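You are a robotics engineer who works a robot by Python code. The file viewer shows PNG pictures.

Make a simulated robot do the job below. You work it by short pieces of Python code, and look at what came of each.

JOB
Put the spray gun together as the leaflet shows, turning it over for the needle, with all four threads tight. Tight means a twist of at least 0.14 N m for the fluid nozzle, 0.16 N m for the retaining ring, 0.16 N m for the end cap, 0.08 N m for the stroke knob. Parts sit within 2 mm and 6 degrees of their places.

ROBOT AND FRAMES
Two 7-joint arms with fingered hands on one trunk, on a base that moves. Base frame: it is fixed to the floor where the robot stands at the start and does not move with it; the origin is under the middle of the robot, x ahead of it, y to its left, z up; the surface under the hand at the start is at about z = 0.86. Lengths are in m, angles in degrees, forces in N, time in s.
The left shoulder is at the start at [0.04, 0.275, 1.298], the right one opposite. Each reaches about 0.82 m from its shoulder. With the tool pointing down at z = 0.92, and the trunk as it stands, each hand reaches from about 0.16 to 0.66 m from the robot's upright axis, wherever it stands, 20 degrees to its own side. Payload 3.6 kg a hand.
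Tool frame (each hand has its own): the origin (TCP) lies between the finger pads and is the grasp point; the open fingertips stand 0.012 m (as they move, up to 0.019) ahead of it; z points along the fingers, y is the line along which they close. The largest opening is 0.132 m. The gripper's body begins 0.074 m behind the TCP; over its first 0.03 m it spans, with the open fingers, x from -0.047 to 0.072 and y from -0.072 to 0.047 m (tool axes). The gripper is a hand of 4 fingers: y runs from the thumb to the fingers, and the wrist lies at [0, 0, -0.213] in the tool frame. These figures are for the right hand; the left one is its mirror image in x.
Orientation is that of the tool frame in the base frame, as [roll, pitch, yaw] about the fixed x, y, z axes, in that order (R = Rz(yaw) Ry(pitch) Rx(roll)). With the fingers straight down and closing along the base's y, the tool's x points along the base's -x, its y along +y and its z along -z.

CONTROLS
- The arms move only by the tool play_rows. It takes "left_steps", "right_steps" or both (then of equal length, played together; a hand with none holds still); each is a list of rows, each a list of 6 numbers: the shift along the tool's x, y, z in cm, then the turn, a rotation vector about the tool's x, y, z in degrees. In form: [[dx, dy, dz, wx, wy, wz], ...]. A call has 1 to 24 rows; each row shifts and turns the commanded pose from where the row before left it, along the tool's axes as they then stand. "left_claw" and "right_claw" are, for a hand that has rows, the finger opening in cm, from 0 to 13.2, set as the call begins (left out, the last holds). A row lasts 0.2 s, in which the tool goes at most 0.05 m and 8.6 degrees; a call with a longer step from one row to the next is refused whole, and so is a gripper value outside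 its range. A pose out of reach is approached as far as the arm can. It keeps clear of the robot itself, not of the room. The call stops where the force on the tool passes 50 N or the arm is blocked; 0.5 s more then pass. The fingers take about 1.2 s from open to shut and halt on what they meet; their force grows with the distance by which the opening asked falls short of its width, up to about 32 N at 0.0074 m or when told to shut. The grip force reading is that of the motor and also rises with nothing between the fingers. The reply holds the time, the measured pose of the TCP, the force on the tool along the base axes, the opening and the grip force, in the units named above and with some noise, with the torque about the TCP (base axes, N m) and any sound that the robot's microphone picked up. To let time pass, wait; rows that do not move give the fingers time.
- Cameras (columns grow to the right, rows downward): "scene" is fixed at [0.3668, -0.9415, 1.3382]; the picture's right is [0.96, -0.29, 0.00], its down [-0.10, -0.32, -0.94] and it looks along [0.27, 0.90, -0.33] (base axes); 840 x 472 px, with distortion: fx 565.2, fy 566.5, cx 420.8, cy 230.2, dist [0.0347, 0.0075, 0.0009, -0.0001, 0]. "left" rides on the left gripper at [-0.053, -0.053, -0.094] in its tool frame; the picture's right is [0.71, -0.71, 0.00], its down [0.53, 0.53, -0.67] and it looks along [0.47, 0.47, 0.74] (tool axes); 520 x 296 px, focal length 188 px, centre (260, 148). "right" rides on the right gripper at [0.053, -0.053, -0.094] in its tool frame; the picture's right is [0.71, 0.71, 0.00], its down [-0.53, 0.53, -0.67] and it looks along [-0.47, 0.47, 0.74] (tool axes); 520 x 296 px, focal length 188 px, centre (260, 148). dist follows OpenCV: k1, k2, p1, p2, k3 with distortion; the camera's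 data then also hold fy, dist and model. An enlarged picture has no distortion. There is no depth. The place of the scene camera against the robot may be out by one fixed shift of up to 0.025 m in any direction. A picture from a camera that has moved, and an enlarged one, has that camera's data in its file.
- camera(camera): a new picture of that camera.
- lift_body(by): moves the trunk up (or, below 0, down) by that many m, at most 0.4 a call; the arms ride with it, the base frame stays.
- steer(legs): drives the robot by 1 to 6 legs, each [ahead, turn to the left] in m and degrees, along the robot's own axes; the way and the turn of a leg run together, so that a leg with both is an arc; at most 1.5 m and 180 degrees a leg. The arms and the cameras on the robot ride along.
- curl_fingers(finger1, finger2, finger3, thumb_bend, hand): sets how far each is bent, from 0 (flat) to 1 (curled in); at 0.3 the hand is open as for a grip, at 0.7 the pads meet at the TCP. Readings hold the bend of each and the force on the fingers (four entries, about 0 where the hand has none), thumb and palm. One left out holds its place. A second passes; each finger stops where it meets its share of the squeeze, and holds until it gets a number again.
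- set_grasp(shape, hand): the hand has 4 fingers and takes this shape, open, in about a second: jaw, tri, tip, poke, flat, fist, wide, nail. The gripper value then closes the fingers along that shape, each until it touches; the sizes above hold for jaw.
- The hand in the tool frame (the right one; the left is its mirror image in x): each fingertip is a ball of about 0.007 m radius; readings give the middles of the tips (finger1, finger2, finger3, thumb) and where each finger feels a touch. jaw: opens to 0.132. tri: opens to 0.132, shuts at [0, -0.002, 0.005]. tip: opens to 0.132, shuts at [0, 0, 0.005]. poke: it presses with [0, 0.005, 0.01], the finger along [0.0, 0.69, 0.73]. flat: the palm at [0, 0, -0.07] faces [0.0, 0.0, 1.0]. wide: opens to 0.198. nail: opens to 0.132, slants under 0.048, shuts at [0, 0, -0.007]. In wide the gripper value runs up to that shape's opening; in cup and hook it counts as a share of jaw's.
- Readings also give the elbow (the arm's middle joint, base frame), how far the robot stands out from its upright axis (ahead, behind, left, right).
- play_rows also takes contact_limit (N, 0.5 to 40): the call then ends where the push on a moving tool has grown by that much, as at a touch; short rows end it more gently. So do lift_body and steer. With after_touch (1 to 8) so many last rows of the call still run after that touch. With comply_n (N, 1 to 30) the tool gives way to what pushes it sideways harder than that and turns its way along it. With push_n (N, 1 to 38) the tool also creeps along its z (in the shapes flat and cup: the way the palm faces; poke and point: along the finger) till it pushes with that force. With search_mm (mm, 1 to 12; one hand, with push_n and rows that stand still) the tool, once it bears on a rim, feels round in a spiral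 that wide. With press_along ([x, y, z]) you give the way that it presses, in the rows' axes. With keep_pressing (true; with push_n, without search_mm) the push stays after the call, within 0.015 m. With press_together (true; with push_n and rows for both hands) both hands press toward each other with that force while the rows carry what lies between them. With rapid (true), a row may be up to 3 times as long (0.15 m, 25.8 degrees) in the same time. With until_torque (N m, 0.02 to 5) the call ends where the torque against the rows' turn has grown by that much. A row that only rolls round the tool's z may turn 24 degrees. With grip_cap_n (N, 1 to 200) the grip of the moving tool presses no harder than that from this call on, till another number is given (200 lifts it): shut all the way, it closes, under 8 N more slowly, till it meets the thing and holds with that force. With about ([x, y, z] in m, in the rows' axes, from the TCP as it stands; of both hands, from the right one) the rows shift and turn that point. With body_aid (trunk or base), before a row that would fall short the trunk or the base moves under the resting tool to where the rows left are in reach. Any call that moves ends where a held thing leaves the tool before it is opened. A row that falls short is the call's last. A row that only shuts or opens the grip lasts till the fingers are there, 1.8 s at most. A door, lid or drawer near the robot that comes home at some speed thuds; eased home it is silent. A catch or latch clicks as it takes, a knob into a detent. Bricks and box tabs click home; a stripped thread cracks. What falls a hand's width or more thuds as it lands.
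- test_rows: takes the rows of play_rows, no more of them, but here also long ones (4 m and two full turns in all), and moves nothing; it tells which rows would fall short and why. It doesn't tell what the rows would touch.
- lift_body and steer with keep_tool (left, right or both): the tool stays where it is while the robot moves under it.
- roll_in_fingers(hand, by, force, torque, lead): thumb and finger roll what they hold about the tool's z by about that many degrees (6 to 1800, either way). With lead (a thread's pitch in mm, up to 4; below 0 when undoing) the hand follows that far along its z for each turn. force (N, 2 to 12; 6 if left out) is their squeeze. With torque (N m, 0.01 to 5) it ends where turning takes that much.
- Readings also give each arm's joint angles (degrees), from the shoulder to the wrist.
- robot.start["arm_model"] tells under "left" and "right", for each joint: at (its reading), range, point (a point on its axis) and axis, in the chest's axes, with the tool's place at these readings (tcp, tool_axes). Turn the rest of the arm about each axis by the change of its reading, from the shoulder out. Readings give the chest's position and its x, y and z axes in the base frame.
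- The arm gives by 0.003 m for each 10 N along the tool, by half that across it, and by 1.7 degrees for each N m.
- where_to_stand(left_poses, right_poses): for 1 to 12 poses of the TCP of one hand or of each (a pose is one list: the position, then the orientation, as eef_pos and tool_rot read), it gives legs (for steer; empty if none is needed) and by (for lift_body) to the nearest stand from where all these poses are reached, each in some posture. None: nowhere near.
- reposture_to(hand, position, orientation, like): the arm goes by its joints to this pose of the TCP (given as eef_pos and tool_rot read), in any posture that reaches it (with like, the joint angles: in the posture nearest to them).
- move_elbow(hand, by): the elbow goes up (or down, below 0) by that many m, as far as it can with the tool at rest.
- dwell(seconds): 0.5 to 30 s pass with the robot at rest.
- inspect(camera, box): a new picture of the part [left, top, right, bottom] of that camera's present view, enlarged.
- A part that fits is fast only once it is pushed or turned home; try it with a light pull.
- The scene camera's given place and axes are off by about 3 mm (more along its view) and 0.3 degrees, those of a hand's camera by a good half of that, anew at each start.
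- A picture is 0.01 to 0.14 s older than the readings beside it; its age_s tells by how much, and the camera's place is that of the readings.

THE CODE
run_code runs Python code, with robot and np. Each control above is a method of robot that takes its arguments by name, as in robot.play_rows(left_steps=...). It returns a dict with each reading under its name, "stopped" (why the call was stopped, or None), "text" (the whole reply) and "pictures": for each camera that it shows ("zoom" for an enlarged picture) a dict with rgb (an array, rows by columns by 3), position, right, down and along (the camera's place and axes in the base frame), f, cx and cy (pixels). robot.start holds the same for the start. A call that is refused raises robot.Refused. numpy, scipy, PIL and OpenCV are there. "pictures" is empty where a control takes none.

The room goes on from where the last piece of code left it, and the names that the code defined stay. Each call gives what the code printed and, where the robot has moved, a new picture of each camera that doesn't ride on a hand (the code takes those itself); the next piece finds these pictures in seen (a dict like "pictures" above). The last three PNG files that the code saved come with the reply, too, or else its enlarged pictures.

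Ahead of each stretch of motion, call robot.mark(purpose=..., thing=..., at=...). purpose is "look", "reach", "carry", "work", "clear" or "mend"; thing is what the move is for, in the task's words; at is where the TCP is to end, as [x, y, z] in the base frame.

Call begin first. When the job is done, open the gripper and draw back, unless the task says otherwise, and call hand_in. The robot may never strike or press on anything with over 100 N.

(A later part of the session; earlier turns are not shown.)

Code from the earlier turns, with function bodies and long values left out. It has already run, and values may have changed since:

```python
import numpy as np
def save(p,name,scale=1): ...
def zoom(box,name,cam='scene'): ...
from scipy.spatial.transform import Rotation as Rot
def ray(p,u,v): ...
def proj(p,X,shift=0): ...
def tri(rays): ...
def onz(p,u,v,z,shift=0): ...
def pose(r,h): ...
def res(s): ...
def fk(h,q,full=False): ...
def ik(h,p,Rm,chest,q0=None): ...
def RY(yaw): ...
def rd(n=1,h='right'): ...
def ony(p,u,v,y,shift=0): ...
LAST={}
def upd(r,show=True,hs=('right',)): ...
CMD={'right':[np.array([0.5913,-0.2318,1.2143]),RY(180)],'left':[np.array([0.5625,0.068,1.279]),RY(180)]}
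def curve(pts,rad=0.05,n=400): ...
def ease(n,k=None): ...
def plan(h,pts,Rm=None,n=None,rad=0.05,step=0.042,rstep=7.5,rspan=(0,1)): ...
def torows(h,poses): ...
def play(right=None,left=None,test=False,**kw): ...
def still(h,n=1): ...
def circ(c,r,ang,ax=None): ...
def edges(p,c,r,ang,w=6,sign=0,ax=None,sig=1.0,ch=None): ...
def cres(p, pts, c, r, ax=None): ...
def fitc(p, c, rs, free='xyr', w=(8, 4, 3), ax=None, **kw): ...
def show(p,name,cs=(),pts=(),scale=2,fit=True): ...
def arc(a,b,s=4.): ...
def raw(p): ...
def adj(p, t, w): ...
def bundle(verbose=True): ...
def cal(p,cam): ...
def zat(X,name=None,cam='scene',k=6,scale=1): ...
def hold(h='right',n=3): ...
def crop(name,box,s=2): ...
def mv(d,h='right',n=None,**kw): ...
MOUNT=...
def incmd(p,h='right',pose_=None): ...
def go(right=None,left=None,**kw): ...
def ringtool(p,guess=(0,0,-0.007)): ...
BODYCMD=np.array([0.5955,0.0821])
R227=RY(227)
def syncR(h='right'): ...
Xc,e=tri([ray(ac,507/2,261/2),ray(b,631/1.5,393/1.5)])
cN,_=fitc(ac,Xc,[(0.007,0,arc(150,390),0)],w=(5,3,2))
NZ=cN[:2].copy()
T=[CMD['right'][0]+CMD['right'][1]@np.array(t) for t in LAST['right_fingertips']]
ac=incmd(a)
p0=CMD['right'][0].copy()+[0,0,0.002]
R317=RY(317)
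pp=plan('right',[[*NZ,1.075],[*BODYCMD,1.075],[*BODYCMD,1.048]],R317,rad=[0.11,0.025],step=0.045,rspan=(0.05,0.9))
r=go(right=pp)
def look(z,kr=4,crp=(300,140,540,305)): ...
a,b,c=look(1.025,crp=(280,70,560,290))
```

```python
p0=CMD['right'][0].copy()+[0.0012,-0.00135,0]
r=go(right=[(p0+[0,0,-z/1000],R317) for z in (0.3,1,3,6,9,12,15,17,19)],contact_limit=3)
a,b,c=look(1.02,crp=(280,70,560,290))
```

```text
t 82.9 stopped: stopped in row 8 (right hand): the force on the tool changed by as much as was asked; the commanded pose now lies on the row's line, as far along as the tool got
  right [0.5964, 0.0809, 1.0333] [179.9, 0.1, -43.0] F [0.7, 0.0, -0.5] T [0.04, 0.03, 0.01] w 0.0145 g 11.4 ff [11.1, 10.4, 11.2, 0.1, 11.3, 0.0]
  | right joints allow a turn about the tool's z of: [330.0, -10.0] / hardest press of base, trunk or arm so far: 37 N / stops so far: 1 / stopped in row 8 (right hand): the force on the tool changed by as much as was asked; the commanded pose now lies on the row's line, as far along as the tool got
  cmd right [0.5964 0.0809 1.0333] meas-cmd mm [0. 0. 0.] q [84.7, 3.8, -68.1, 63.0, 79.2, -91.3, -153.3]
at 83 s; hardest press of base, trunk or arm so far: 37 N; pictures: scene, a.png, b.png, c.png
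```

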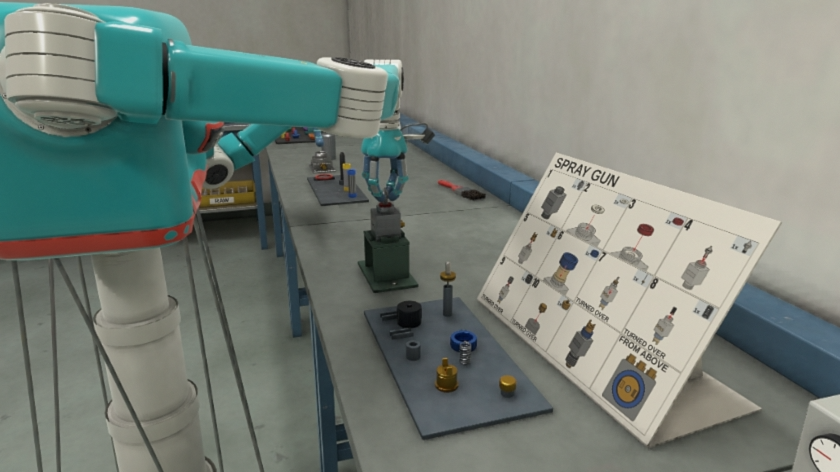

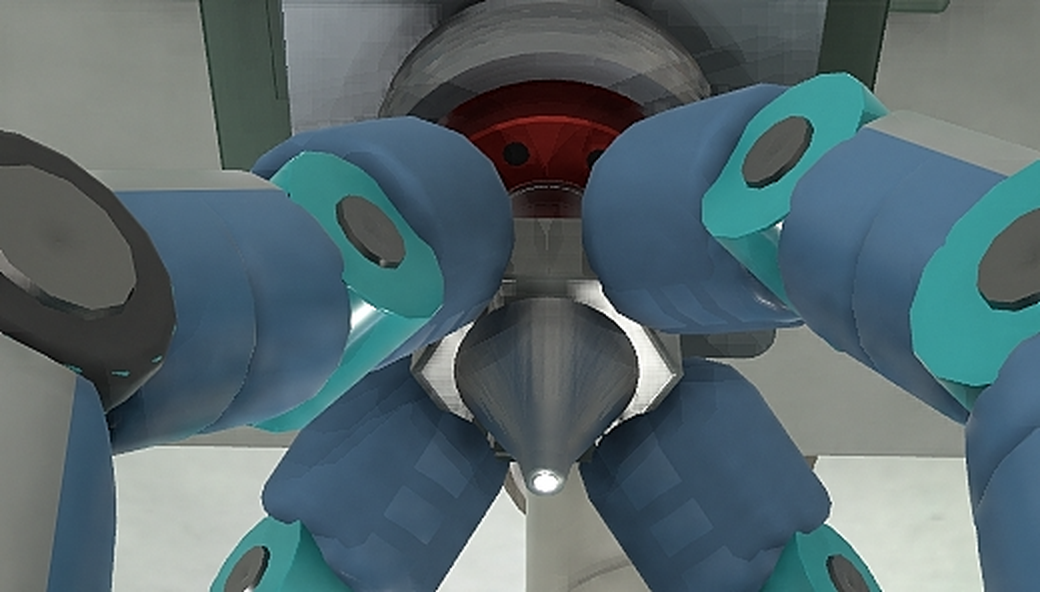

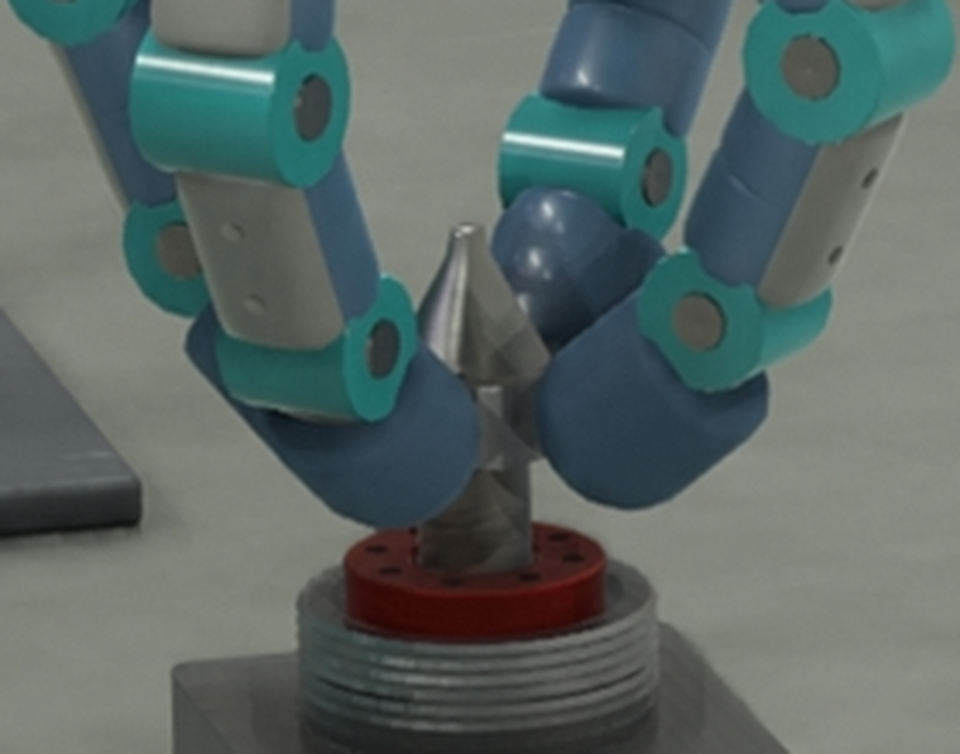

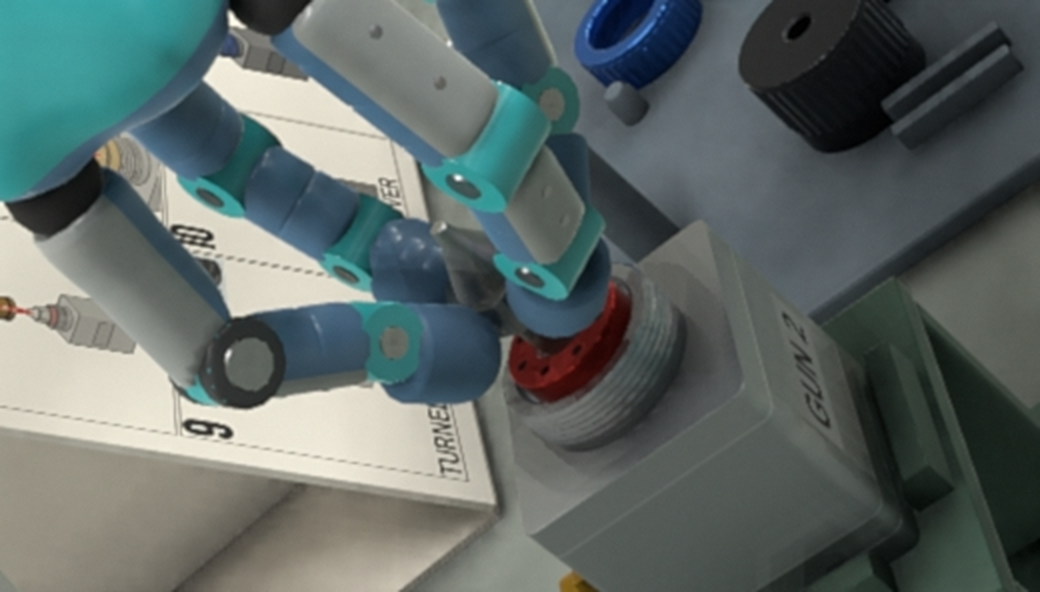

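```python
AX=p0[:2].copy();CMD['right']=[np.array([*AX,CMD['right'][0][2]]),R317]
r=go(right=still('right',8),push_n=4)
print(r.get('right_mean force'),r.get('right_touch'))
CMD['right']=[np.array([*AX,r['right_eef_pos'][2]]),R317]
a,b,c=look(1.02,crp=(280,70,560,290))
```

```text
t 85.0 stopped: None
  right [0.5959, 0.0804, 1.0266] [-180.0, 0.2, -43.0] F [-1.4, -0.7, 4.1] T [0.01, 0.03, 0.0] w 0.0151 g 15.9 ff [15.3, 15.0, 15.6, 0.0, 15.8, 0.0]
  | right joints allow a turn about the tool's z of: [320.0, -10.0] / hardest press of base, trunk or arm so far: 37 N / stops so far: 1
  cmd right [0.5959 0.0804 1.0266] meas-cmd mm [0. 0. 0.] q [84.0, 3.5, -68.6, 62.5, 78.6, -90.5, -153.7]
[-0.68, -0.58, 1.35] [[0.0103, -0.0006, 0.0043], [-0.0011, 0.0112, 0.0045], [-0.0098, 0.0008, 0.0049], [0.0009, -0.0091, 0.0053]]
at 85 s; hardest press of base, trunk or arm so far: 37 N; pictures: scene, a.png, b.png, c.png
```

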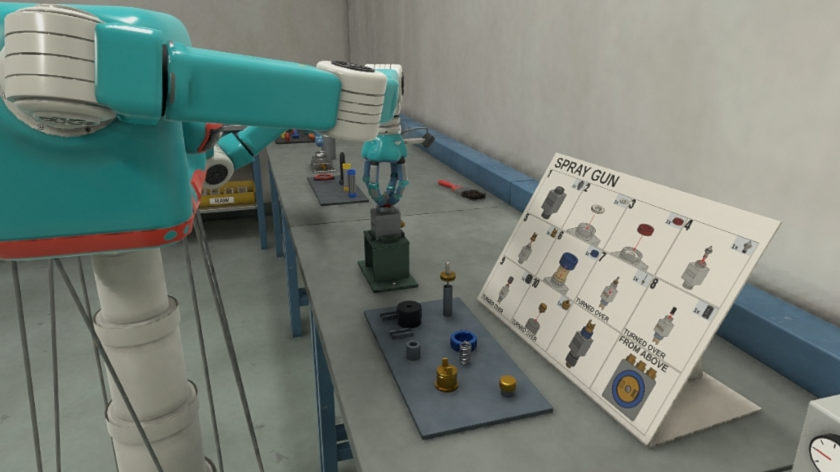

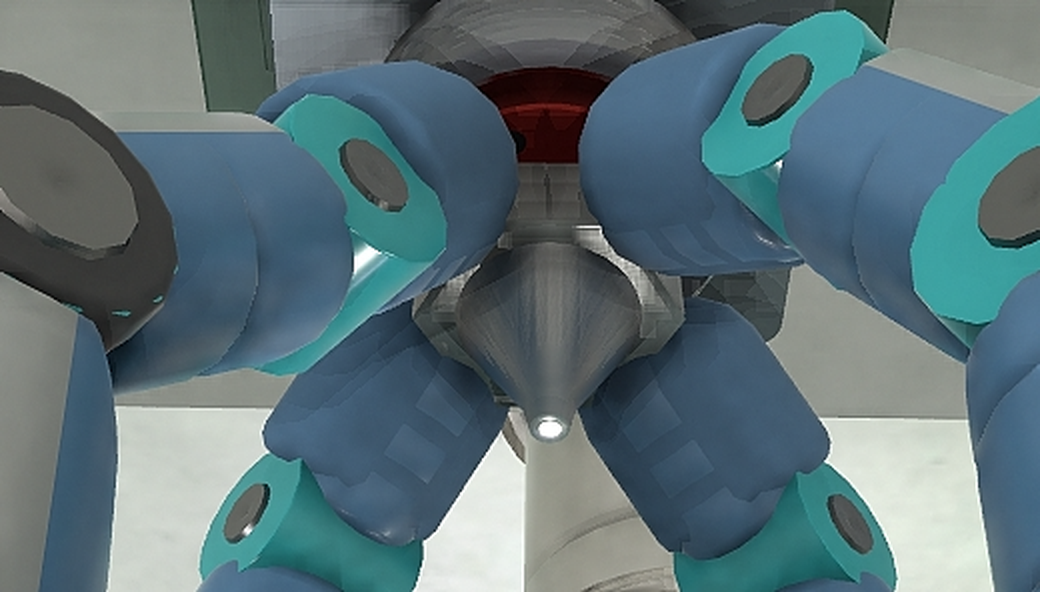

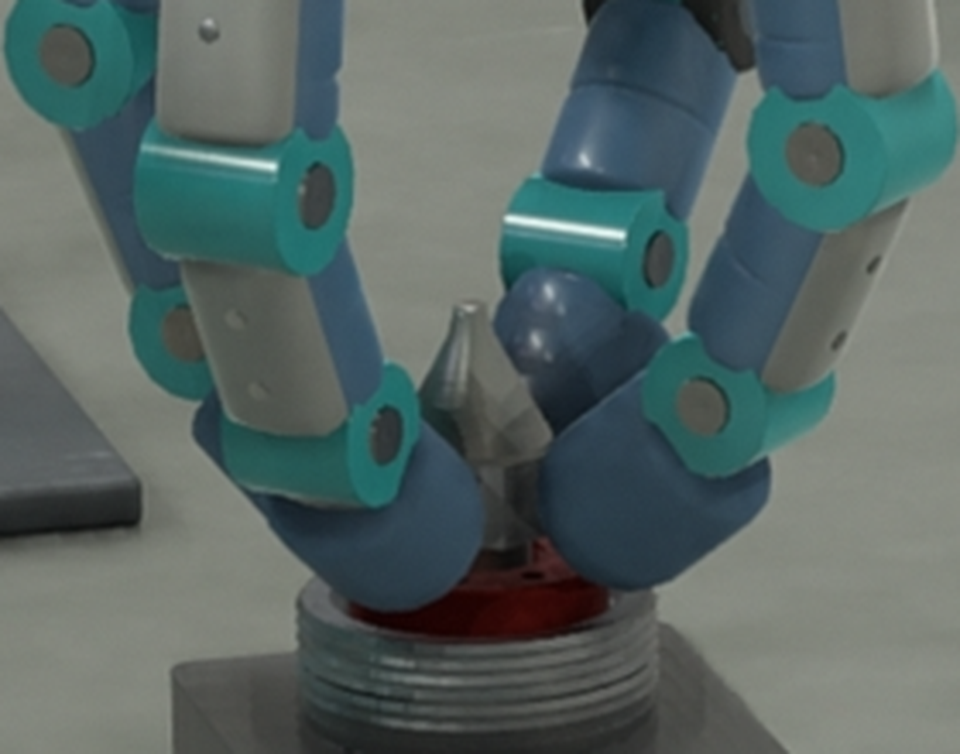

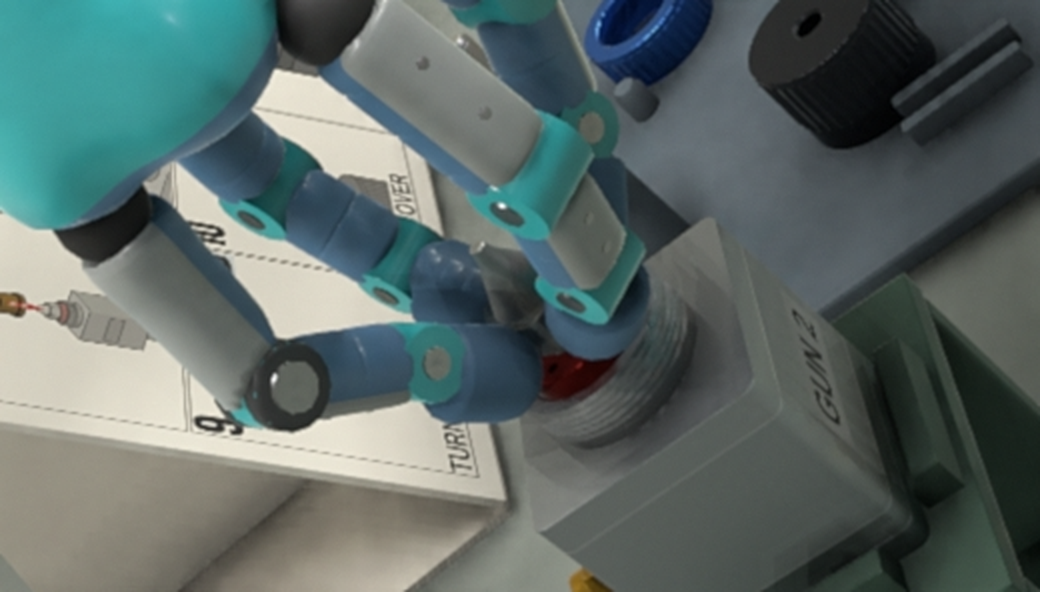

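```python
def turn(deg,h='right',step=20.,dz=0.,**kw):
    # positive = clockwise from above with the tool down; dz = rise in m over the turn
    p,R=CMD[h]
    for n in range(1,25):
        u=np.r_[0,ease(n,k=1.6)]
        if np.diff(u).max()*abs(deg)<=step: break
    poses=[(p+[0,0,dz*x],R@Rot.from_euler('z',deg*x,degrees=True).as_matrix()) for x in ease(n,k=1.6)]
    p_=p.copy();r=go(**{h:poses},**kw)
    if r['stopped'] or 'push_n' in kw:
        yaw=r[h+'_tool_rot'][2] if r['stopped'] else Rot.from_matrix(poses[-1][1]).as_euler('xyz',degrees=True)[2]
        CMD[h]=[np.array([p_[0],p_[1],r[h+'_eef_pos'][2]]),RY(yaw)]
    return r
def tipz(name='b.png',crp=(280,70,560,290)):
    b=zat([0.595,0.082,1.010],name);crop(name,crp,960/(crp[2]-crp[0]));return b
robot.mark(purpose='work',thing='fluid nozzle: screw it in',at=[*AX,1.024])
r=turn(300,push_n=3,until_torque=0.12)
print(r.get('right_touch'));b=tipz()
```

```text
t 88.9 stopped: None
  right [0.5963, 0.082, 1.0253] [-179.8, 0.2, 16.9] F [-0.6, 0.8, 1.9] T [0.02, 0.03, -0.02] w 0.0151 g 15.8 ff [15.4, 14.3, 16.0, 0.0, 16.0, 0.1]
  | right joints allow a turn about the tool's z of: [0.0, -310.0] / hardest press of base, trunk or arm so far: 37 N / stops so far: 1
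  cmd right [0.5963 0.082  1.0253] meas-cmd mm [0. 0. 0.] q [66.7, -10.1, -35.8, 61.7, 38.8, -110.7, 134.1]
[[0.01, -0.0004, 0.0056], [-0.001, 0.0111, 0.0037], [-0.0105, 0.0011, 0.0052], [0.0011, -0.0094, 0.0051]]
at 89 s; hardest press of base, trunk or arm so far: 37 N; pictures: scene, b.png
```

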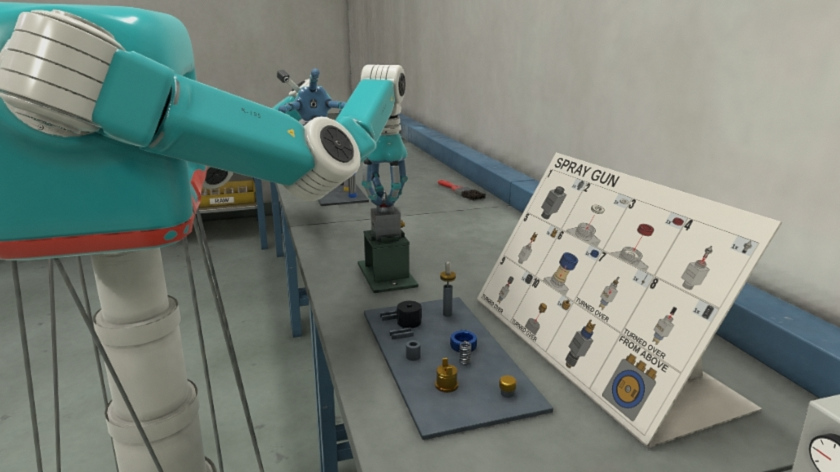

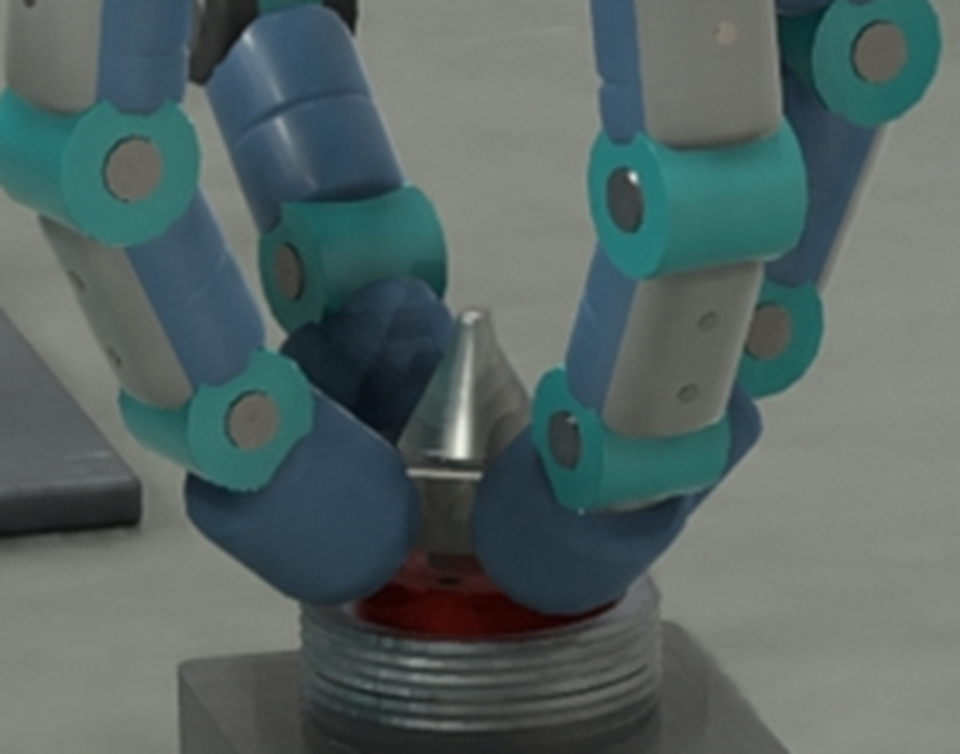

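```python
def rewind(deg,z,openw,cap=None,h='right',xy=None,pre=2):
    p,R=CMD[h];p1=np.array([*(p[:2] if xy is None else xy),z])
    for n in range(1,25):
        u=np.r_[0,ease(n,k=1.5)]
        if np.diff(u).max()*abs(deg)<=23.5: break
    poses=[(p.copy(),R)]*(pre-1)+[(p1,R)]+[(p1,R@Rot.from_euler('z',-deg*x,degrees=True).as_matrix()) for x in ease(n,k=1.5)]
    return go(**{h:poses,h+'_claw':openw})
def shut(cap,h='right',n=4):
    r=go(**{h:still(h,n),h+'_claw':0},grip_cap_n=cap);print('  mean',r.get(h+'_mean force'),'touch',r.get(h+'_touch'));return r
r=rewind(300,1.0248,3.0,pre=3)
b=tipz('a.png')
r=shut(20)
b=tipz()
```

```text
t 93.5 stopped: None
  right [0.5956, 0.0812, 1.0245] [179.8, 0.0, -42.6] F [0.3, 0.8, -0.5] T [0.0, 0.0, -0.04] w 0.0297 g 0.0 ff [0.0, 0.1, 0.0, 0.0, 0.1, 0.0]
  | right joints allow a turn about the tool's z of: [330.0, -10.0] / hardest press of base, trunk or arm so far: 37 N / stops so far: 1
  cmd right [0.5967 0.0808 1.0248] meas-cmd mm [-1.1  0.4 -0.3] q [83.9, 3.2, -68.6, 62.3, 78.4, -90.8, -153.9]
t 95.0 stopped: None
  right [0.5955, 0.0813, 1.0243] [179.8, 0.1, -42.7] F [-0.2, 0.1, -0.6] T [-0.02, 0.05, 0.01] w 0.0144 g 14.4 ff [14.0, 13.9, 14.1, 0.0, 12.5, 0.0]
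  | right joints allow a turn about the tool's z of: [330.0, -10.0] / hardest press of base, trunk or arm so far: 37 N / stops so far: 1
  cmd right [0.5967 0.0808 1.0248] meas-cmd mm [-1.2  0.5 -0.5] q [83.9, 3.1, -68.6, 62.2, 78.3, -90.8, -153.8]
  mean [-0.06, -0.23, 0.29] touch [[0.0108, -0.001, 0.0067], [-0.0009, 0.0114, 0.0063], [-0.0092, 0.0005, 0.0055], [0.001, -0.0087, 0.0043]]
at 95 s; hardest press of base, trunk or arm so far: 37 N; pictures: scene, a.png, b.png
```

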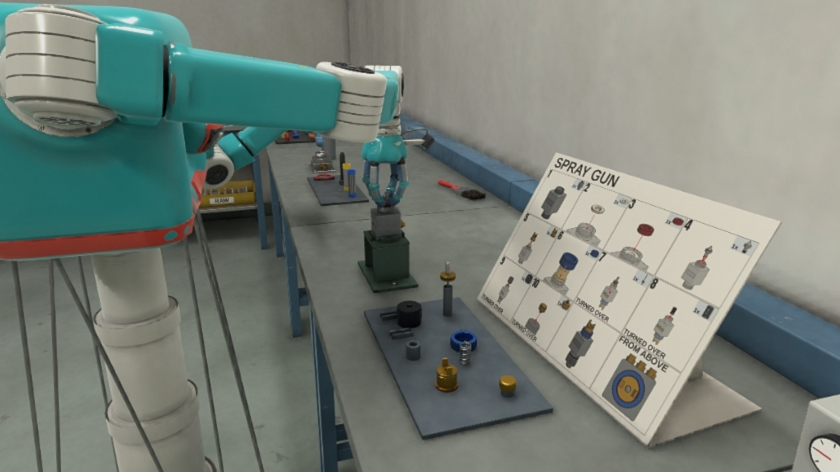

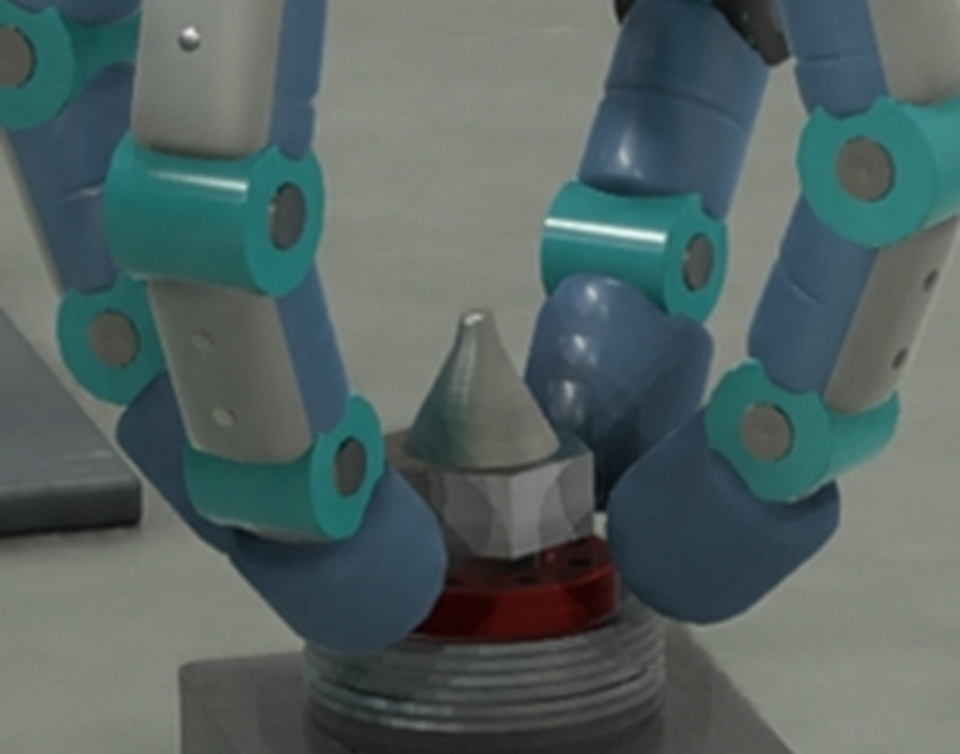

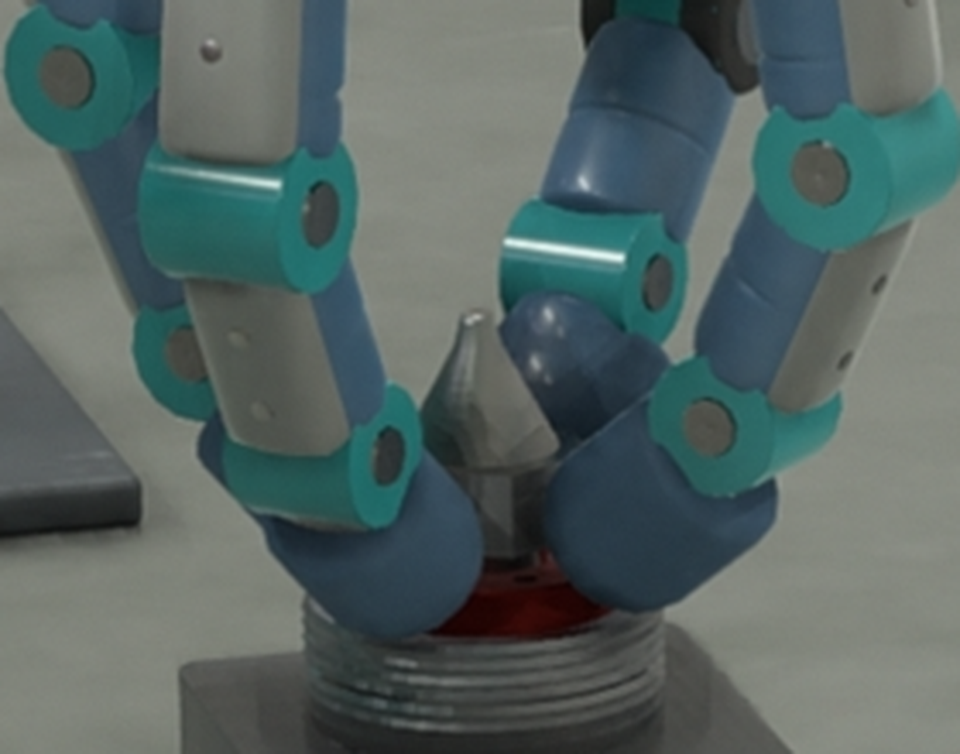

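```python
r=turn(270,until_torque=0.15)
print(r.get('right_touch'));b=tipz('a.png')
if not r['stopped']:
    r=rewind(270,1.0250,3.0,pre=3);b=tipz('b.png');r=shut(20)
```

```text
t 98.4 stopped: None
  right [0.5953, 0.0812, 1.0246] [-179.9, 0.1, 47.1] F [-1.9, -2.1, 2.6] T [-0.05, -0.01, 0.08] w 0.0147 g 20.3 ff [20.8, 19.0, 20.4, 0.1, 16.1, 0.0]
  | right joints allow a turn about the tool's z of: [60.0, -280.0] / hardest press of base, trunk or arm so far: 37 N / stops so far: 1
  cmd right [0.5967 0.0808 1.0248] meas-cmd mm [-1.4  0.4 -0.2] q [72.4, -3.9, -48.8, 61.7, 55.1, -103.7, 110.5]
[[0.0126, -0.0001, 0.0114], [0.0003, 0.0101, 0.0051], [-0.0109, -0.0015, 0.0111], [0.0013, -0.0097, 0.0038]]
t 103.3 stopped: None
  right [0.596, 0.0819, 1.0235] [179.7, 0.0, -42.5] F [0.3, -0.7, -0.8] T [0.0, 0.01, 0.0] w 0.0297 g 0.1 ff [0.1, 0.1, 0.0, 0.0, 0.1, 0.0]
  | right joints allow a turn about the tool's z of: [330.0, -10.0] / hardest press of base, trunk or arm so far: 37 N / stops so far: 1
  cmd right [0.5967 0.0808 1.025 ] meas-cmd mm [-0.7  1.1 -1.5] q [84.1, 3.1, -69.0, 62.0, 78.7, -90.4, -154.2]
t 104.9 stopped: None
  right [0.5976, 0.0805, 1.0235] [179.7, 0.1, -42.6] F [-0.7, -0.3, -0.3] T [0.03, 0.0, -0.05] w 0.0157 g 19.4 ff [18.1, 17.9, 20.0, 0.0, 18.7, 0.1]
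  | right joints allow a turn about the tool's z of: [330.0, -10.0] / hardest press of base, trunk or arm so far: 37 N / stops so far: 1
  cmd right [0.5967 0.0808 1.025 ] meas-cmd mm [ 0.9 -0.3 -1.5] q [84.0, 3.2, -69.0, 62.0, 78.7, -90.4, -154.1]
  mean [-0.31, 0.14, 0.49] touch [[0.0109, 0.0014, 0.0073], [0.0015, 0.0109, 0.0036], [-0.0106, -0.0019, 0.0071], [-0.0013, -0.0086, 0.0051]]
at 105 s; hardest press of base, trunk or arm so far: 37 N; pictures: scene, a.png, b.png
```

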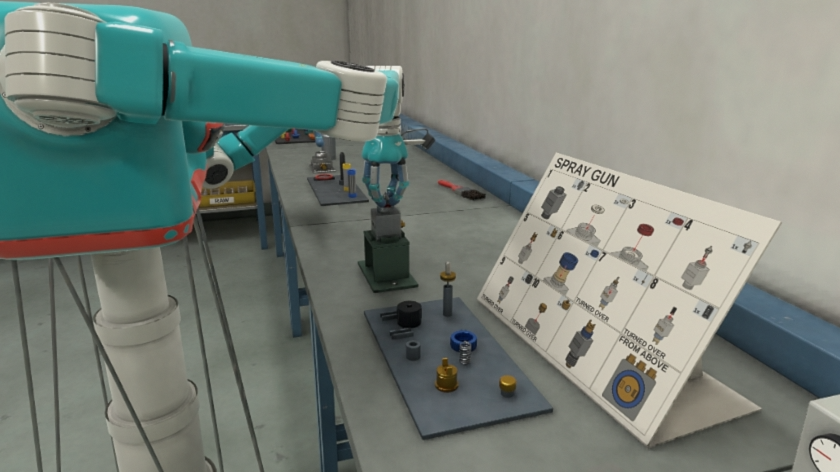

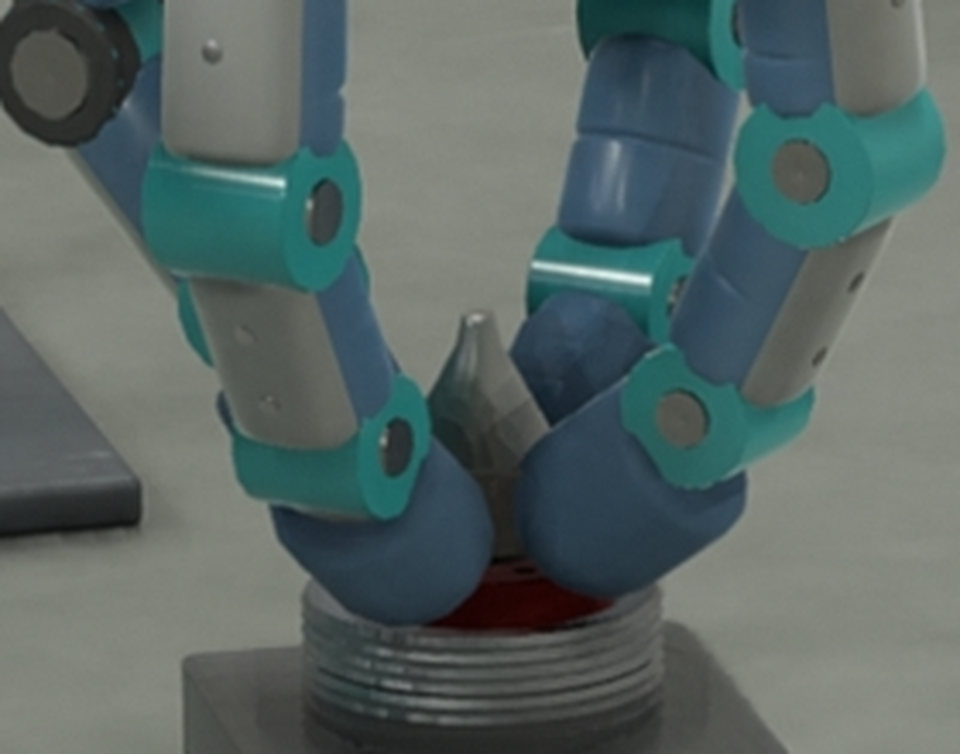

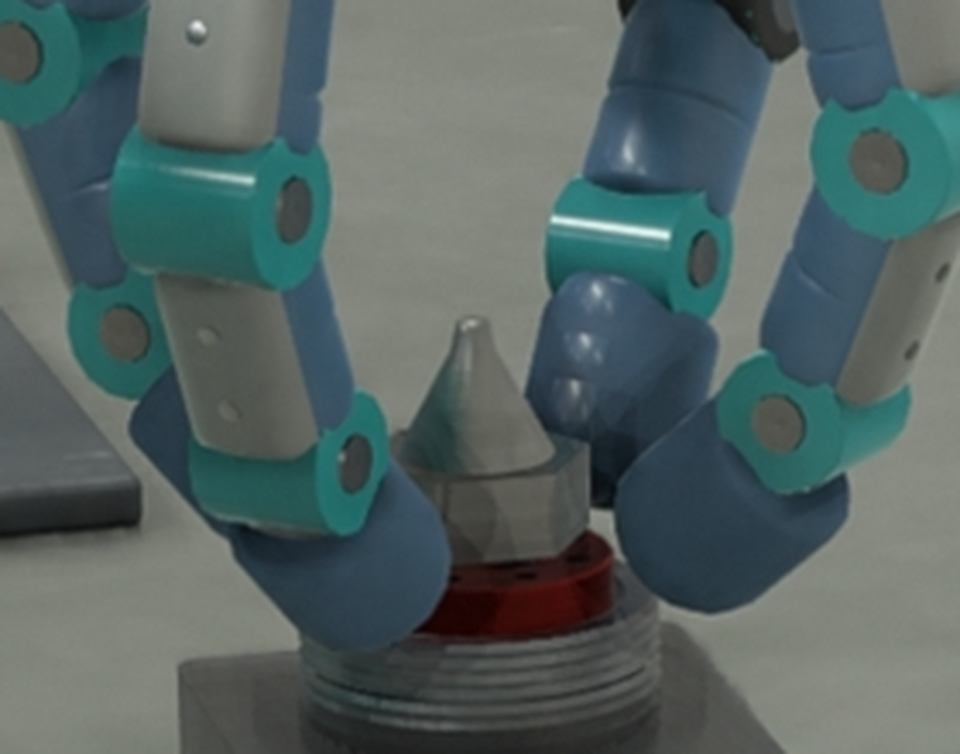

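```python
r=turn(270,dz=-0.0006,until_torque=0.17)
print(r.get('right_touch'));b=tipz('a.png')
if not r['stopped']:
    r=rewind(270,1.0258,3.0,pre=3,xy=[0.5962,0.0809]);b=tipz('b.png');r=shut(16)
```

```text
t 108.7 stopped: None
  right [0.5958, 0.0799, 1.0242] [-179.9, 0.2, 47.2] F [-2.7, -1.3, 0.1] T [-0.1, 0.08, 0.03] w 0.0156 g 19.5 ff [18.1, 18.3, 22.5, 0.0, 19.2, 0.1]
  | right joints allow a turn about the tool's z of: [60.0, -280.0] / hardest press of base, trunk or arm so far: 37 N / stops so far: 1
  cmd right [0.5967 0.0808 1.0244] meas-cmd mm [-0.9 -0.9 -0.2] q [72.6, -3.6, -49.1, 61.9, 55.7, -103.5, 110.6]
[[0.0089, 0.0004, 0.0072], [0.0008, 0.0108, 0.0049], [-0.0117, 0.0001, 0.0075], [-0.0013, -0.0091, 0.0054]]
t 113.1 stopped: None
  right [0.596, 0.081, 1.0253] [179.9, -0.2, -42.5] F [0.7, -0.4, -0.8] T [0.01, 0.0, -0.02] w 0.0299 g 0.0 ff [0.1, 0.1, 0.0, 0.0, 0.0, 0.0]
  | right joints allow a turn about the tool's z of: [330.0, -10.0] / hardest press of base, trunk or arm so far: 37 N / stops so far: 1
  cmd right [0.5962 0.0809 1.0258] meas-cmd mm [-0.2  0.1 -0.5] q [83.8, 3.2, -68.9, 62.5, 78.3, -90.5, -153.9]
t 115.1 stopped: None
  right [0.5962, 0.0819, 1.0248] [179.9, 0.0, -42.7] F [-1.3, -0.8, 0.0] T [-0.01, 0.01, 0.03] w 0.0158 g 16.1 ff [13.8, 14.7, 14.2, 0.0, 15.1, 0.1]
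  | right joints allow a turn about the tool's z of: [330.0, -10.0] / hardest press of base, trunk or arm so far: 37 N / stops so far: 1
  cmd right [0.5962 0.0809 1.0258] meas-cmd mm [ 0.  1. -1.] q [83.7, 3.1, -68.8, 62.1, 78.3, -90.5, -153.9]
  mean [-0.75, -0.02, 0.26] touch [[0.0113, -0.0009, 0.0036], [-0.0012, 0.0109, 0.0052], [-0.009, 0.0012, 0.0051], [0.0008, -0.0094, 0.0047]]
at 115 s; hardest press of base, trunk or arm so far: 37 N; pictures: scene, a.png, b.png
```

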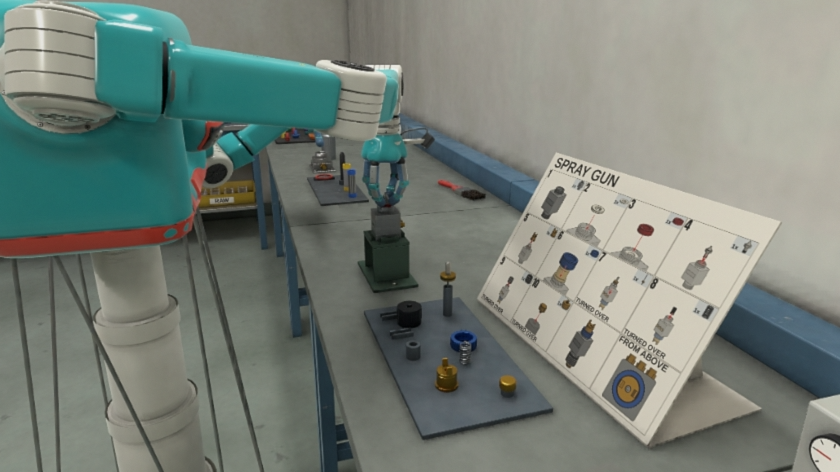

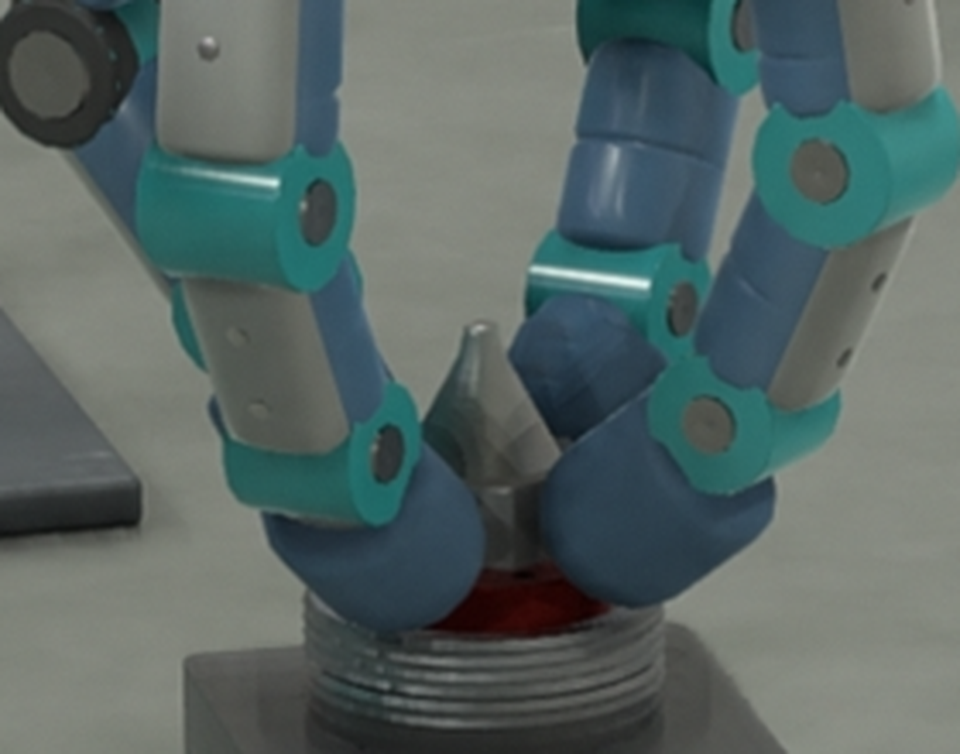

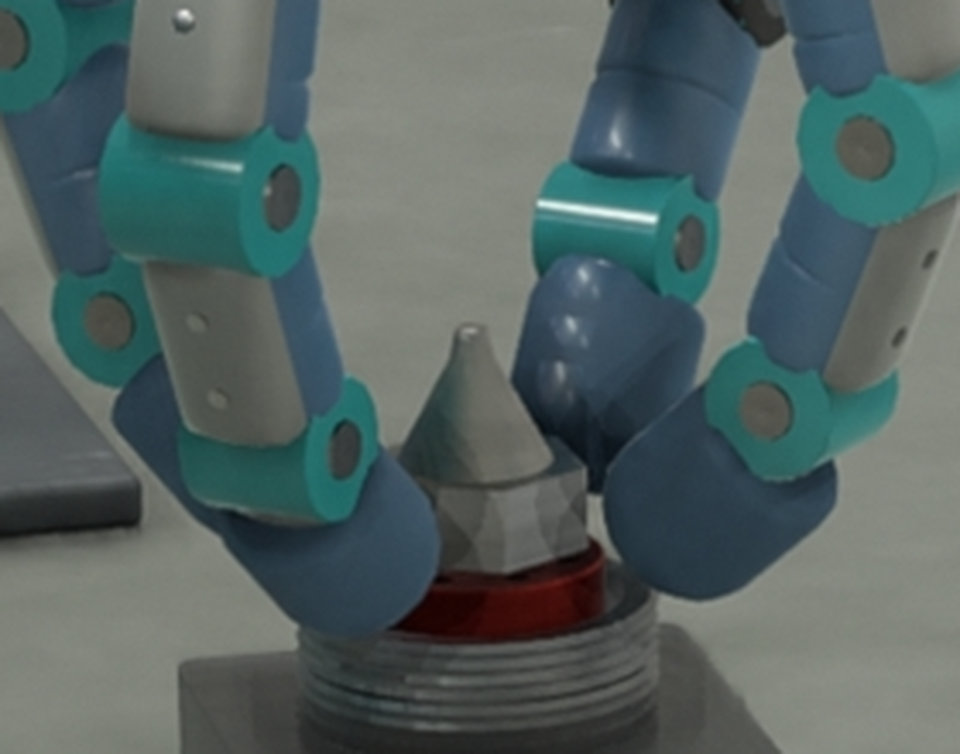

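```python
r=turn(270,dz=-0.0008,until_torque=0.15,step=17)
print(r.get('right_touch'));b=tipz('a.png')
if not r['stopped']:
    r=rewind(270,1.0252,3.0,pre=3);b=tipz('b.png');r=shut(20)
```

```text
t 119.6 stopped: None
  right [0.596, 0.0814, 1.0247] [-179.9, 0.2, 47.3] F [-0.7, -0.7, -0.5] T [0.0, -0.01, 0.01] w 0.0158 g 16.3 ff [15.8, 14.8, 14.6, 0.0, 15.6, 0.1]
  | right joints allow a turn about the tool's z of: [60.0, -280.0] / hardest press of base, trunk or arm so far: 37 N / stops so far: 1
  cmd right [0.5962 0.0809 1.025 ] meas-cmd mm [-0.2  0.5 -0.3] q [72.9, -3.5, -49.7, 61.7, 56.3, -103.2, 110.6]
[[0.0109, -0.0008, 0.0051], [-0.0007, 0.0108, 0.0053], [-0.0092, 0.0022, 0.0054], [0.0011, -0.0083, 0.0051]]
t 124.2 stopped: None
  right [0.5957, 0.0817, 1.0262] [179.8, 0.2, -42.7] F [0.2, -0.2, -0.3] T [0.0, 0.01, 0.02] w 0.0291 g 0.0 ff [0.0, 0.0, 0.1, 0.0, 0.0, 0.0]
  | right joints allow a turn about the tool's z of: [330.0, -10.0] / hardest press of base, trunk or arm so far: 37 N / stops so far: 1
  cmd right [0.5962 0.0809 1.0252] meas-cmd mm [-0.5  0.8  1. ] q [85.1, 3.6, -70.1, 62.2, 80.5, -89.7, -153.8]
t 125.9 stopped: None
  right [0.5964, 0.0806, 1.0307] [179.8, 0.2, -42.8] F [1.5, -1.3, 6.6] T [-0.02, 0.0, 0.03] w 0.0134 g 20.3 ff [17.3, 20.3, 19.0, 0.0, 20.3, 0.1]
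  | right joints allow a turn about the tool's z of: [330.0, -10.0] / hardest press of base, trunk or arm so far: 37 N / stops so far: 1
  cmd right [0.5962 0.0809 1.0252] meas-cmd mm [ 0.2 -0.3  5.5] q [85.3, 3.8, -69.8, 62.5, 80.6, -90.0, -153.5]
  mean [0.61, 0.04, 2.16] touch [[0.0096, 0.0017, 0.0104], [0.0018, 0.011, 0.0117], [-0.0101, -0.0026, 0.0094], [-0.0025, -0.0102, 0.0105]]
at 126 s; hardest press of base, trunk or arm so far: 37 N; pictures: scene, a.png, b.png
```

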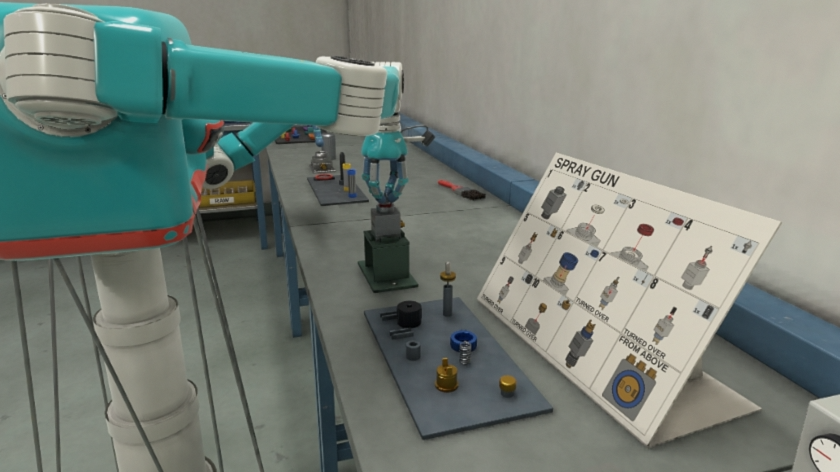

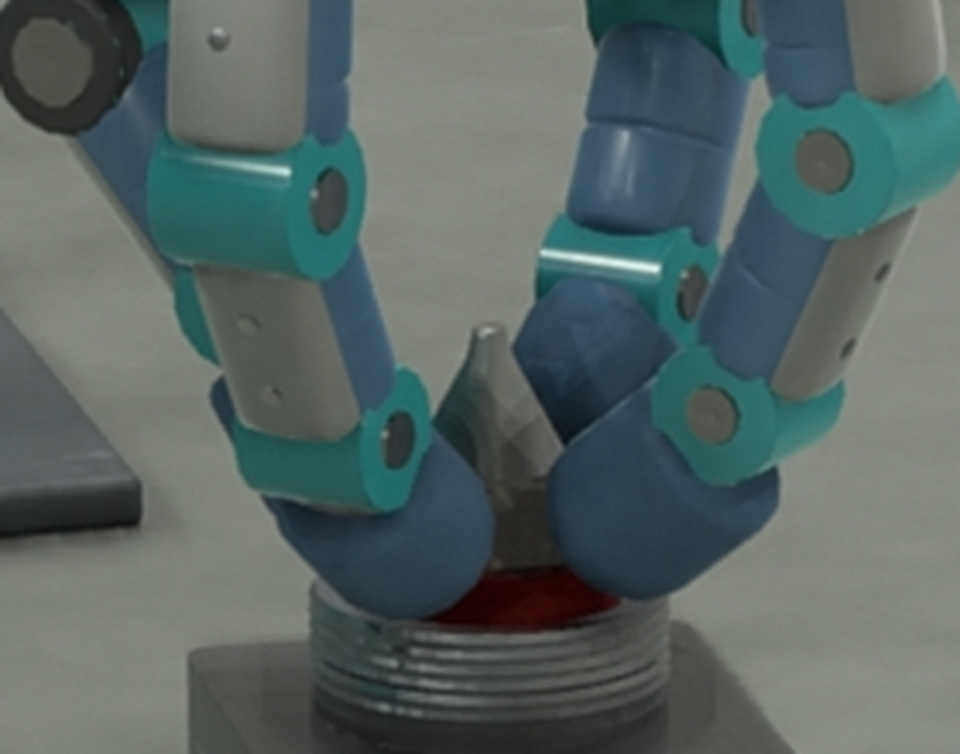

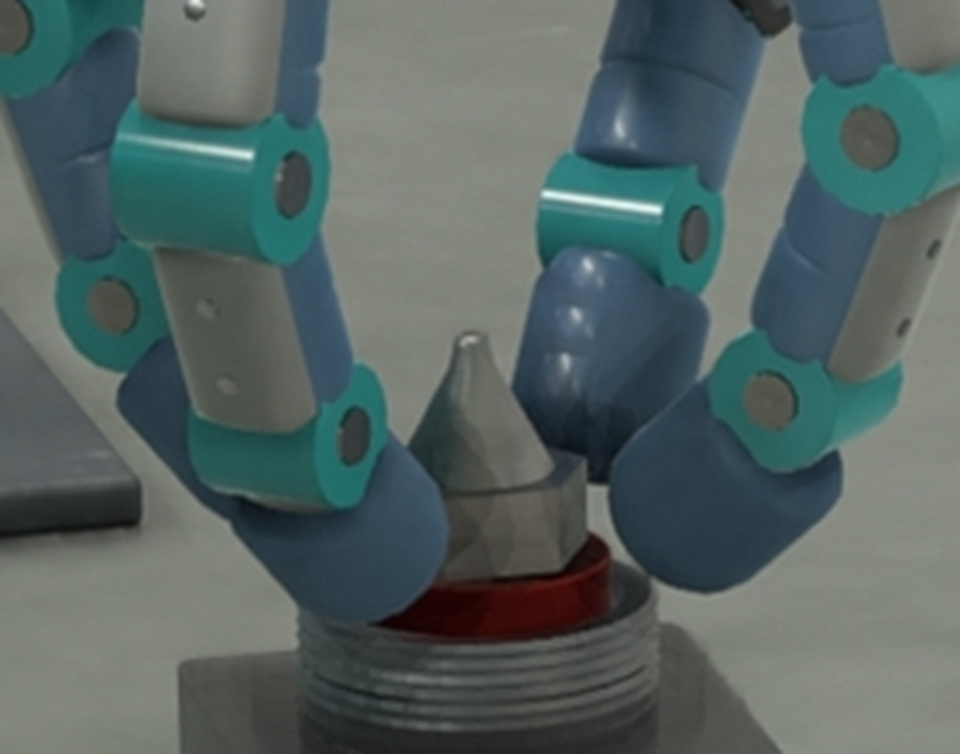

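```python
robot.mark(purpose='mend',thing='fluid nozzle: grip the hexagon lower',at=[0.5962,0.0809,1.023])
p,R=CMD['right']
r=go(right=[(p.copy(),R)]*2+[(p+[0,0,-0.001],R),(p+[0,0,-0.002],R)],right_claw=2.9)
b=tipz('b.png')
```

```text
t 128.9 stopped: None
  right [0.5971, 0.0819, 1.0244] [179.7, 0.2, -42.8] F [0.1, 0.1, 0.2] T [0.0, 0.01, -0.01] w 0.0293 g 0.0 ff [0.0, 0.0, 0.0, 0.0, 0.0, 0.1]
  | right joints allow a turn about the tool's z of: [330.0, -10.0] / hardest press of base, trunk or arm so far: 37 N / stops so far: 1
  cmd right [0.5962 0.0809 1.0232] meas-cmd mm [0.9 1.  1.2] q [84.9, 3.6, -70.1, 62.2, 80.3, -89.5, -153.7]
at 129 s; hardest press of base, trunk or arm so far: 37 N; pictures: scene, b.png
```

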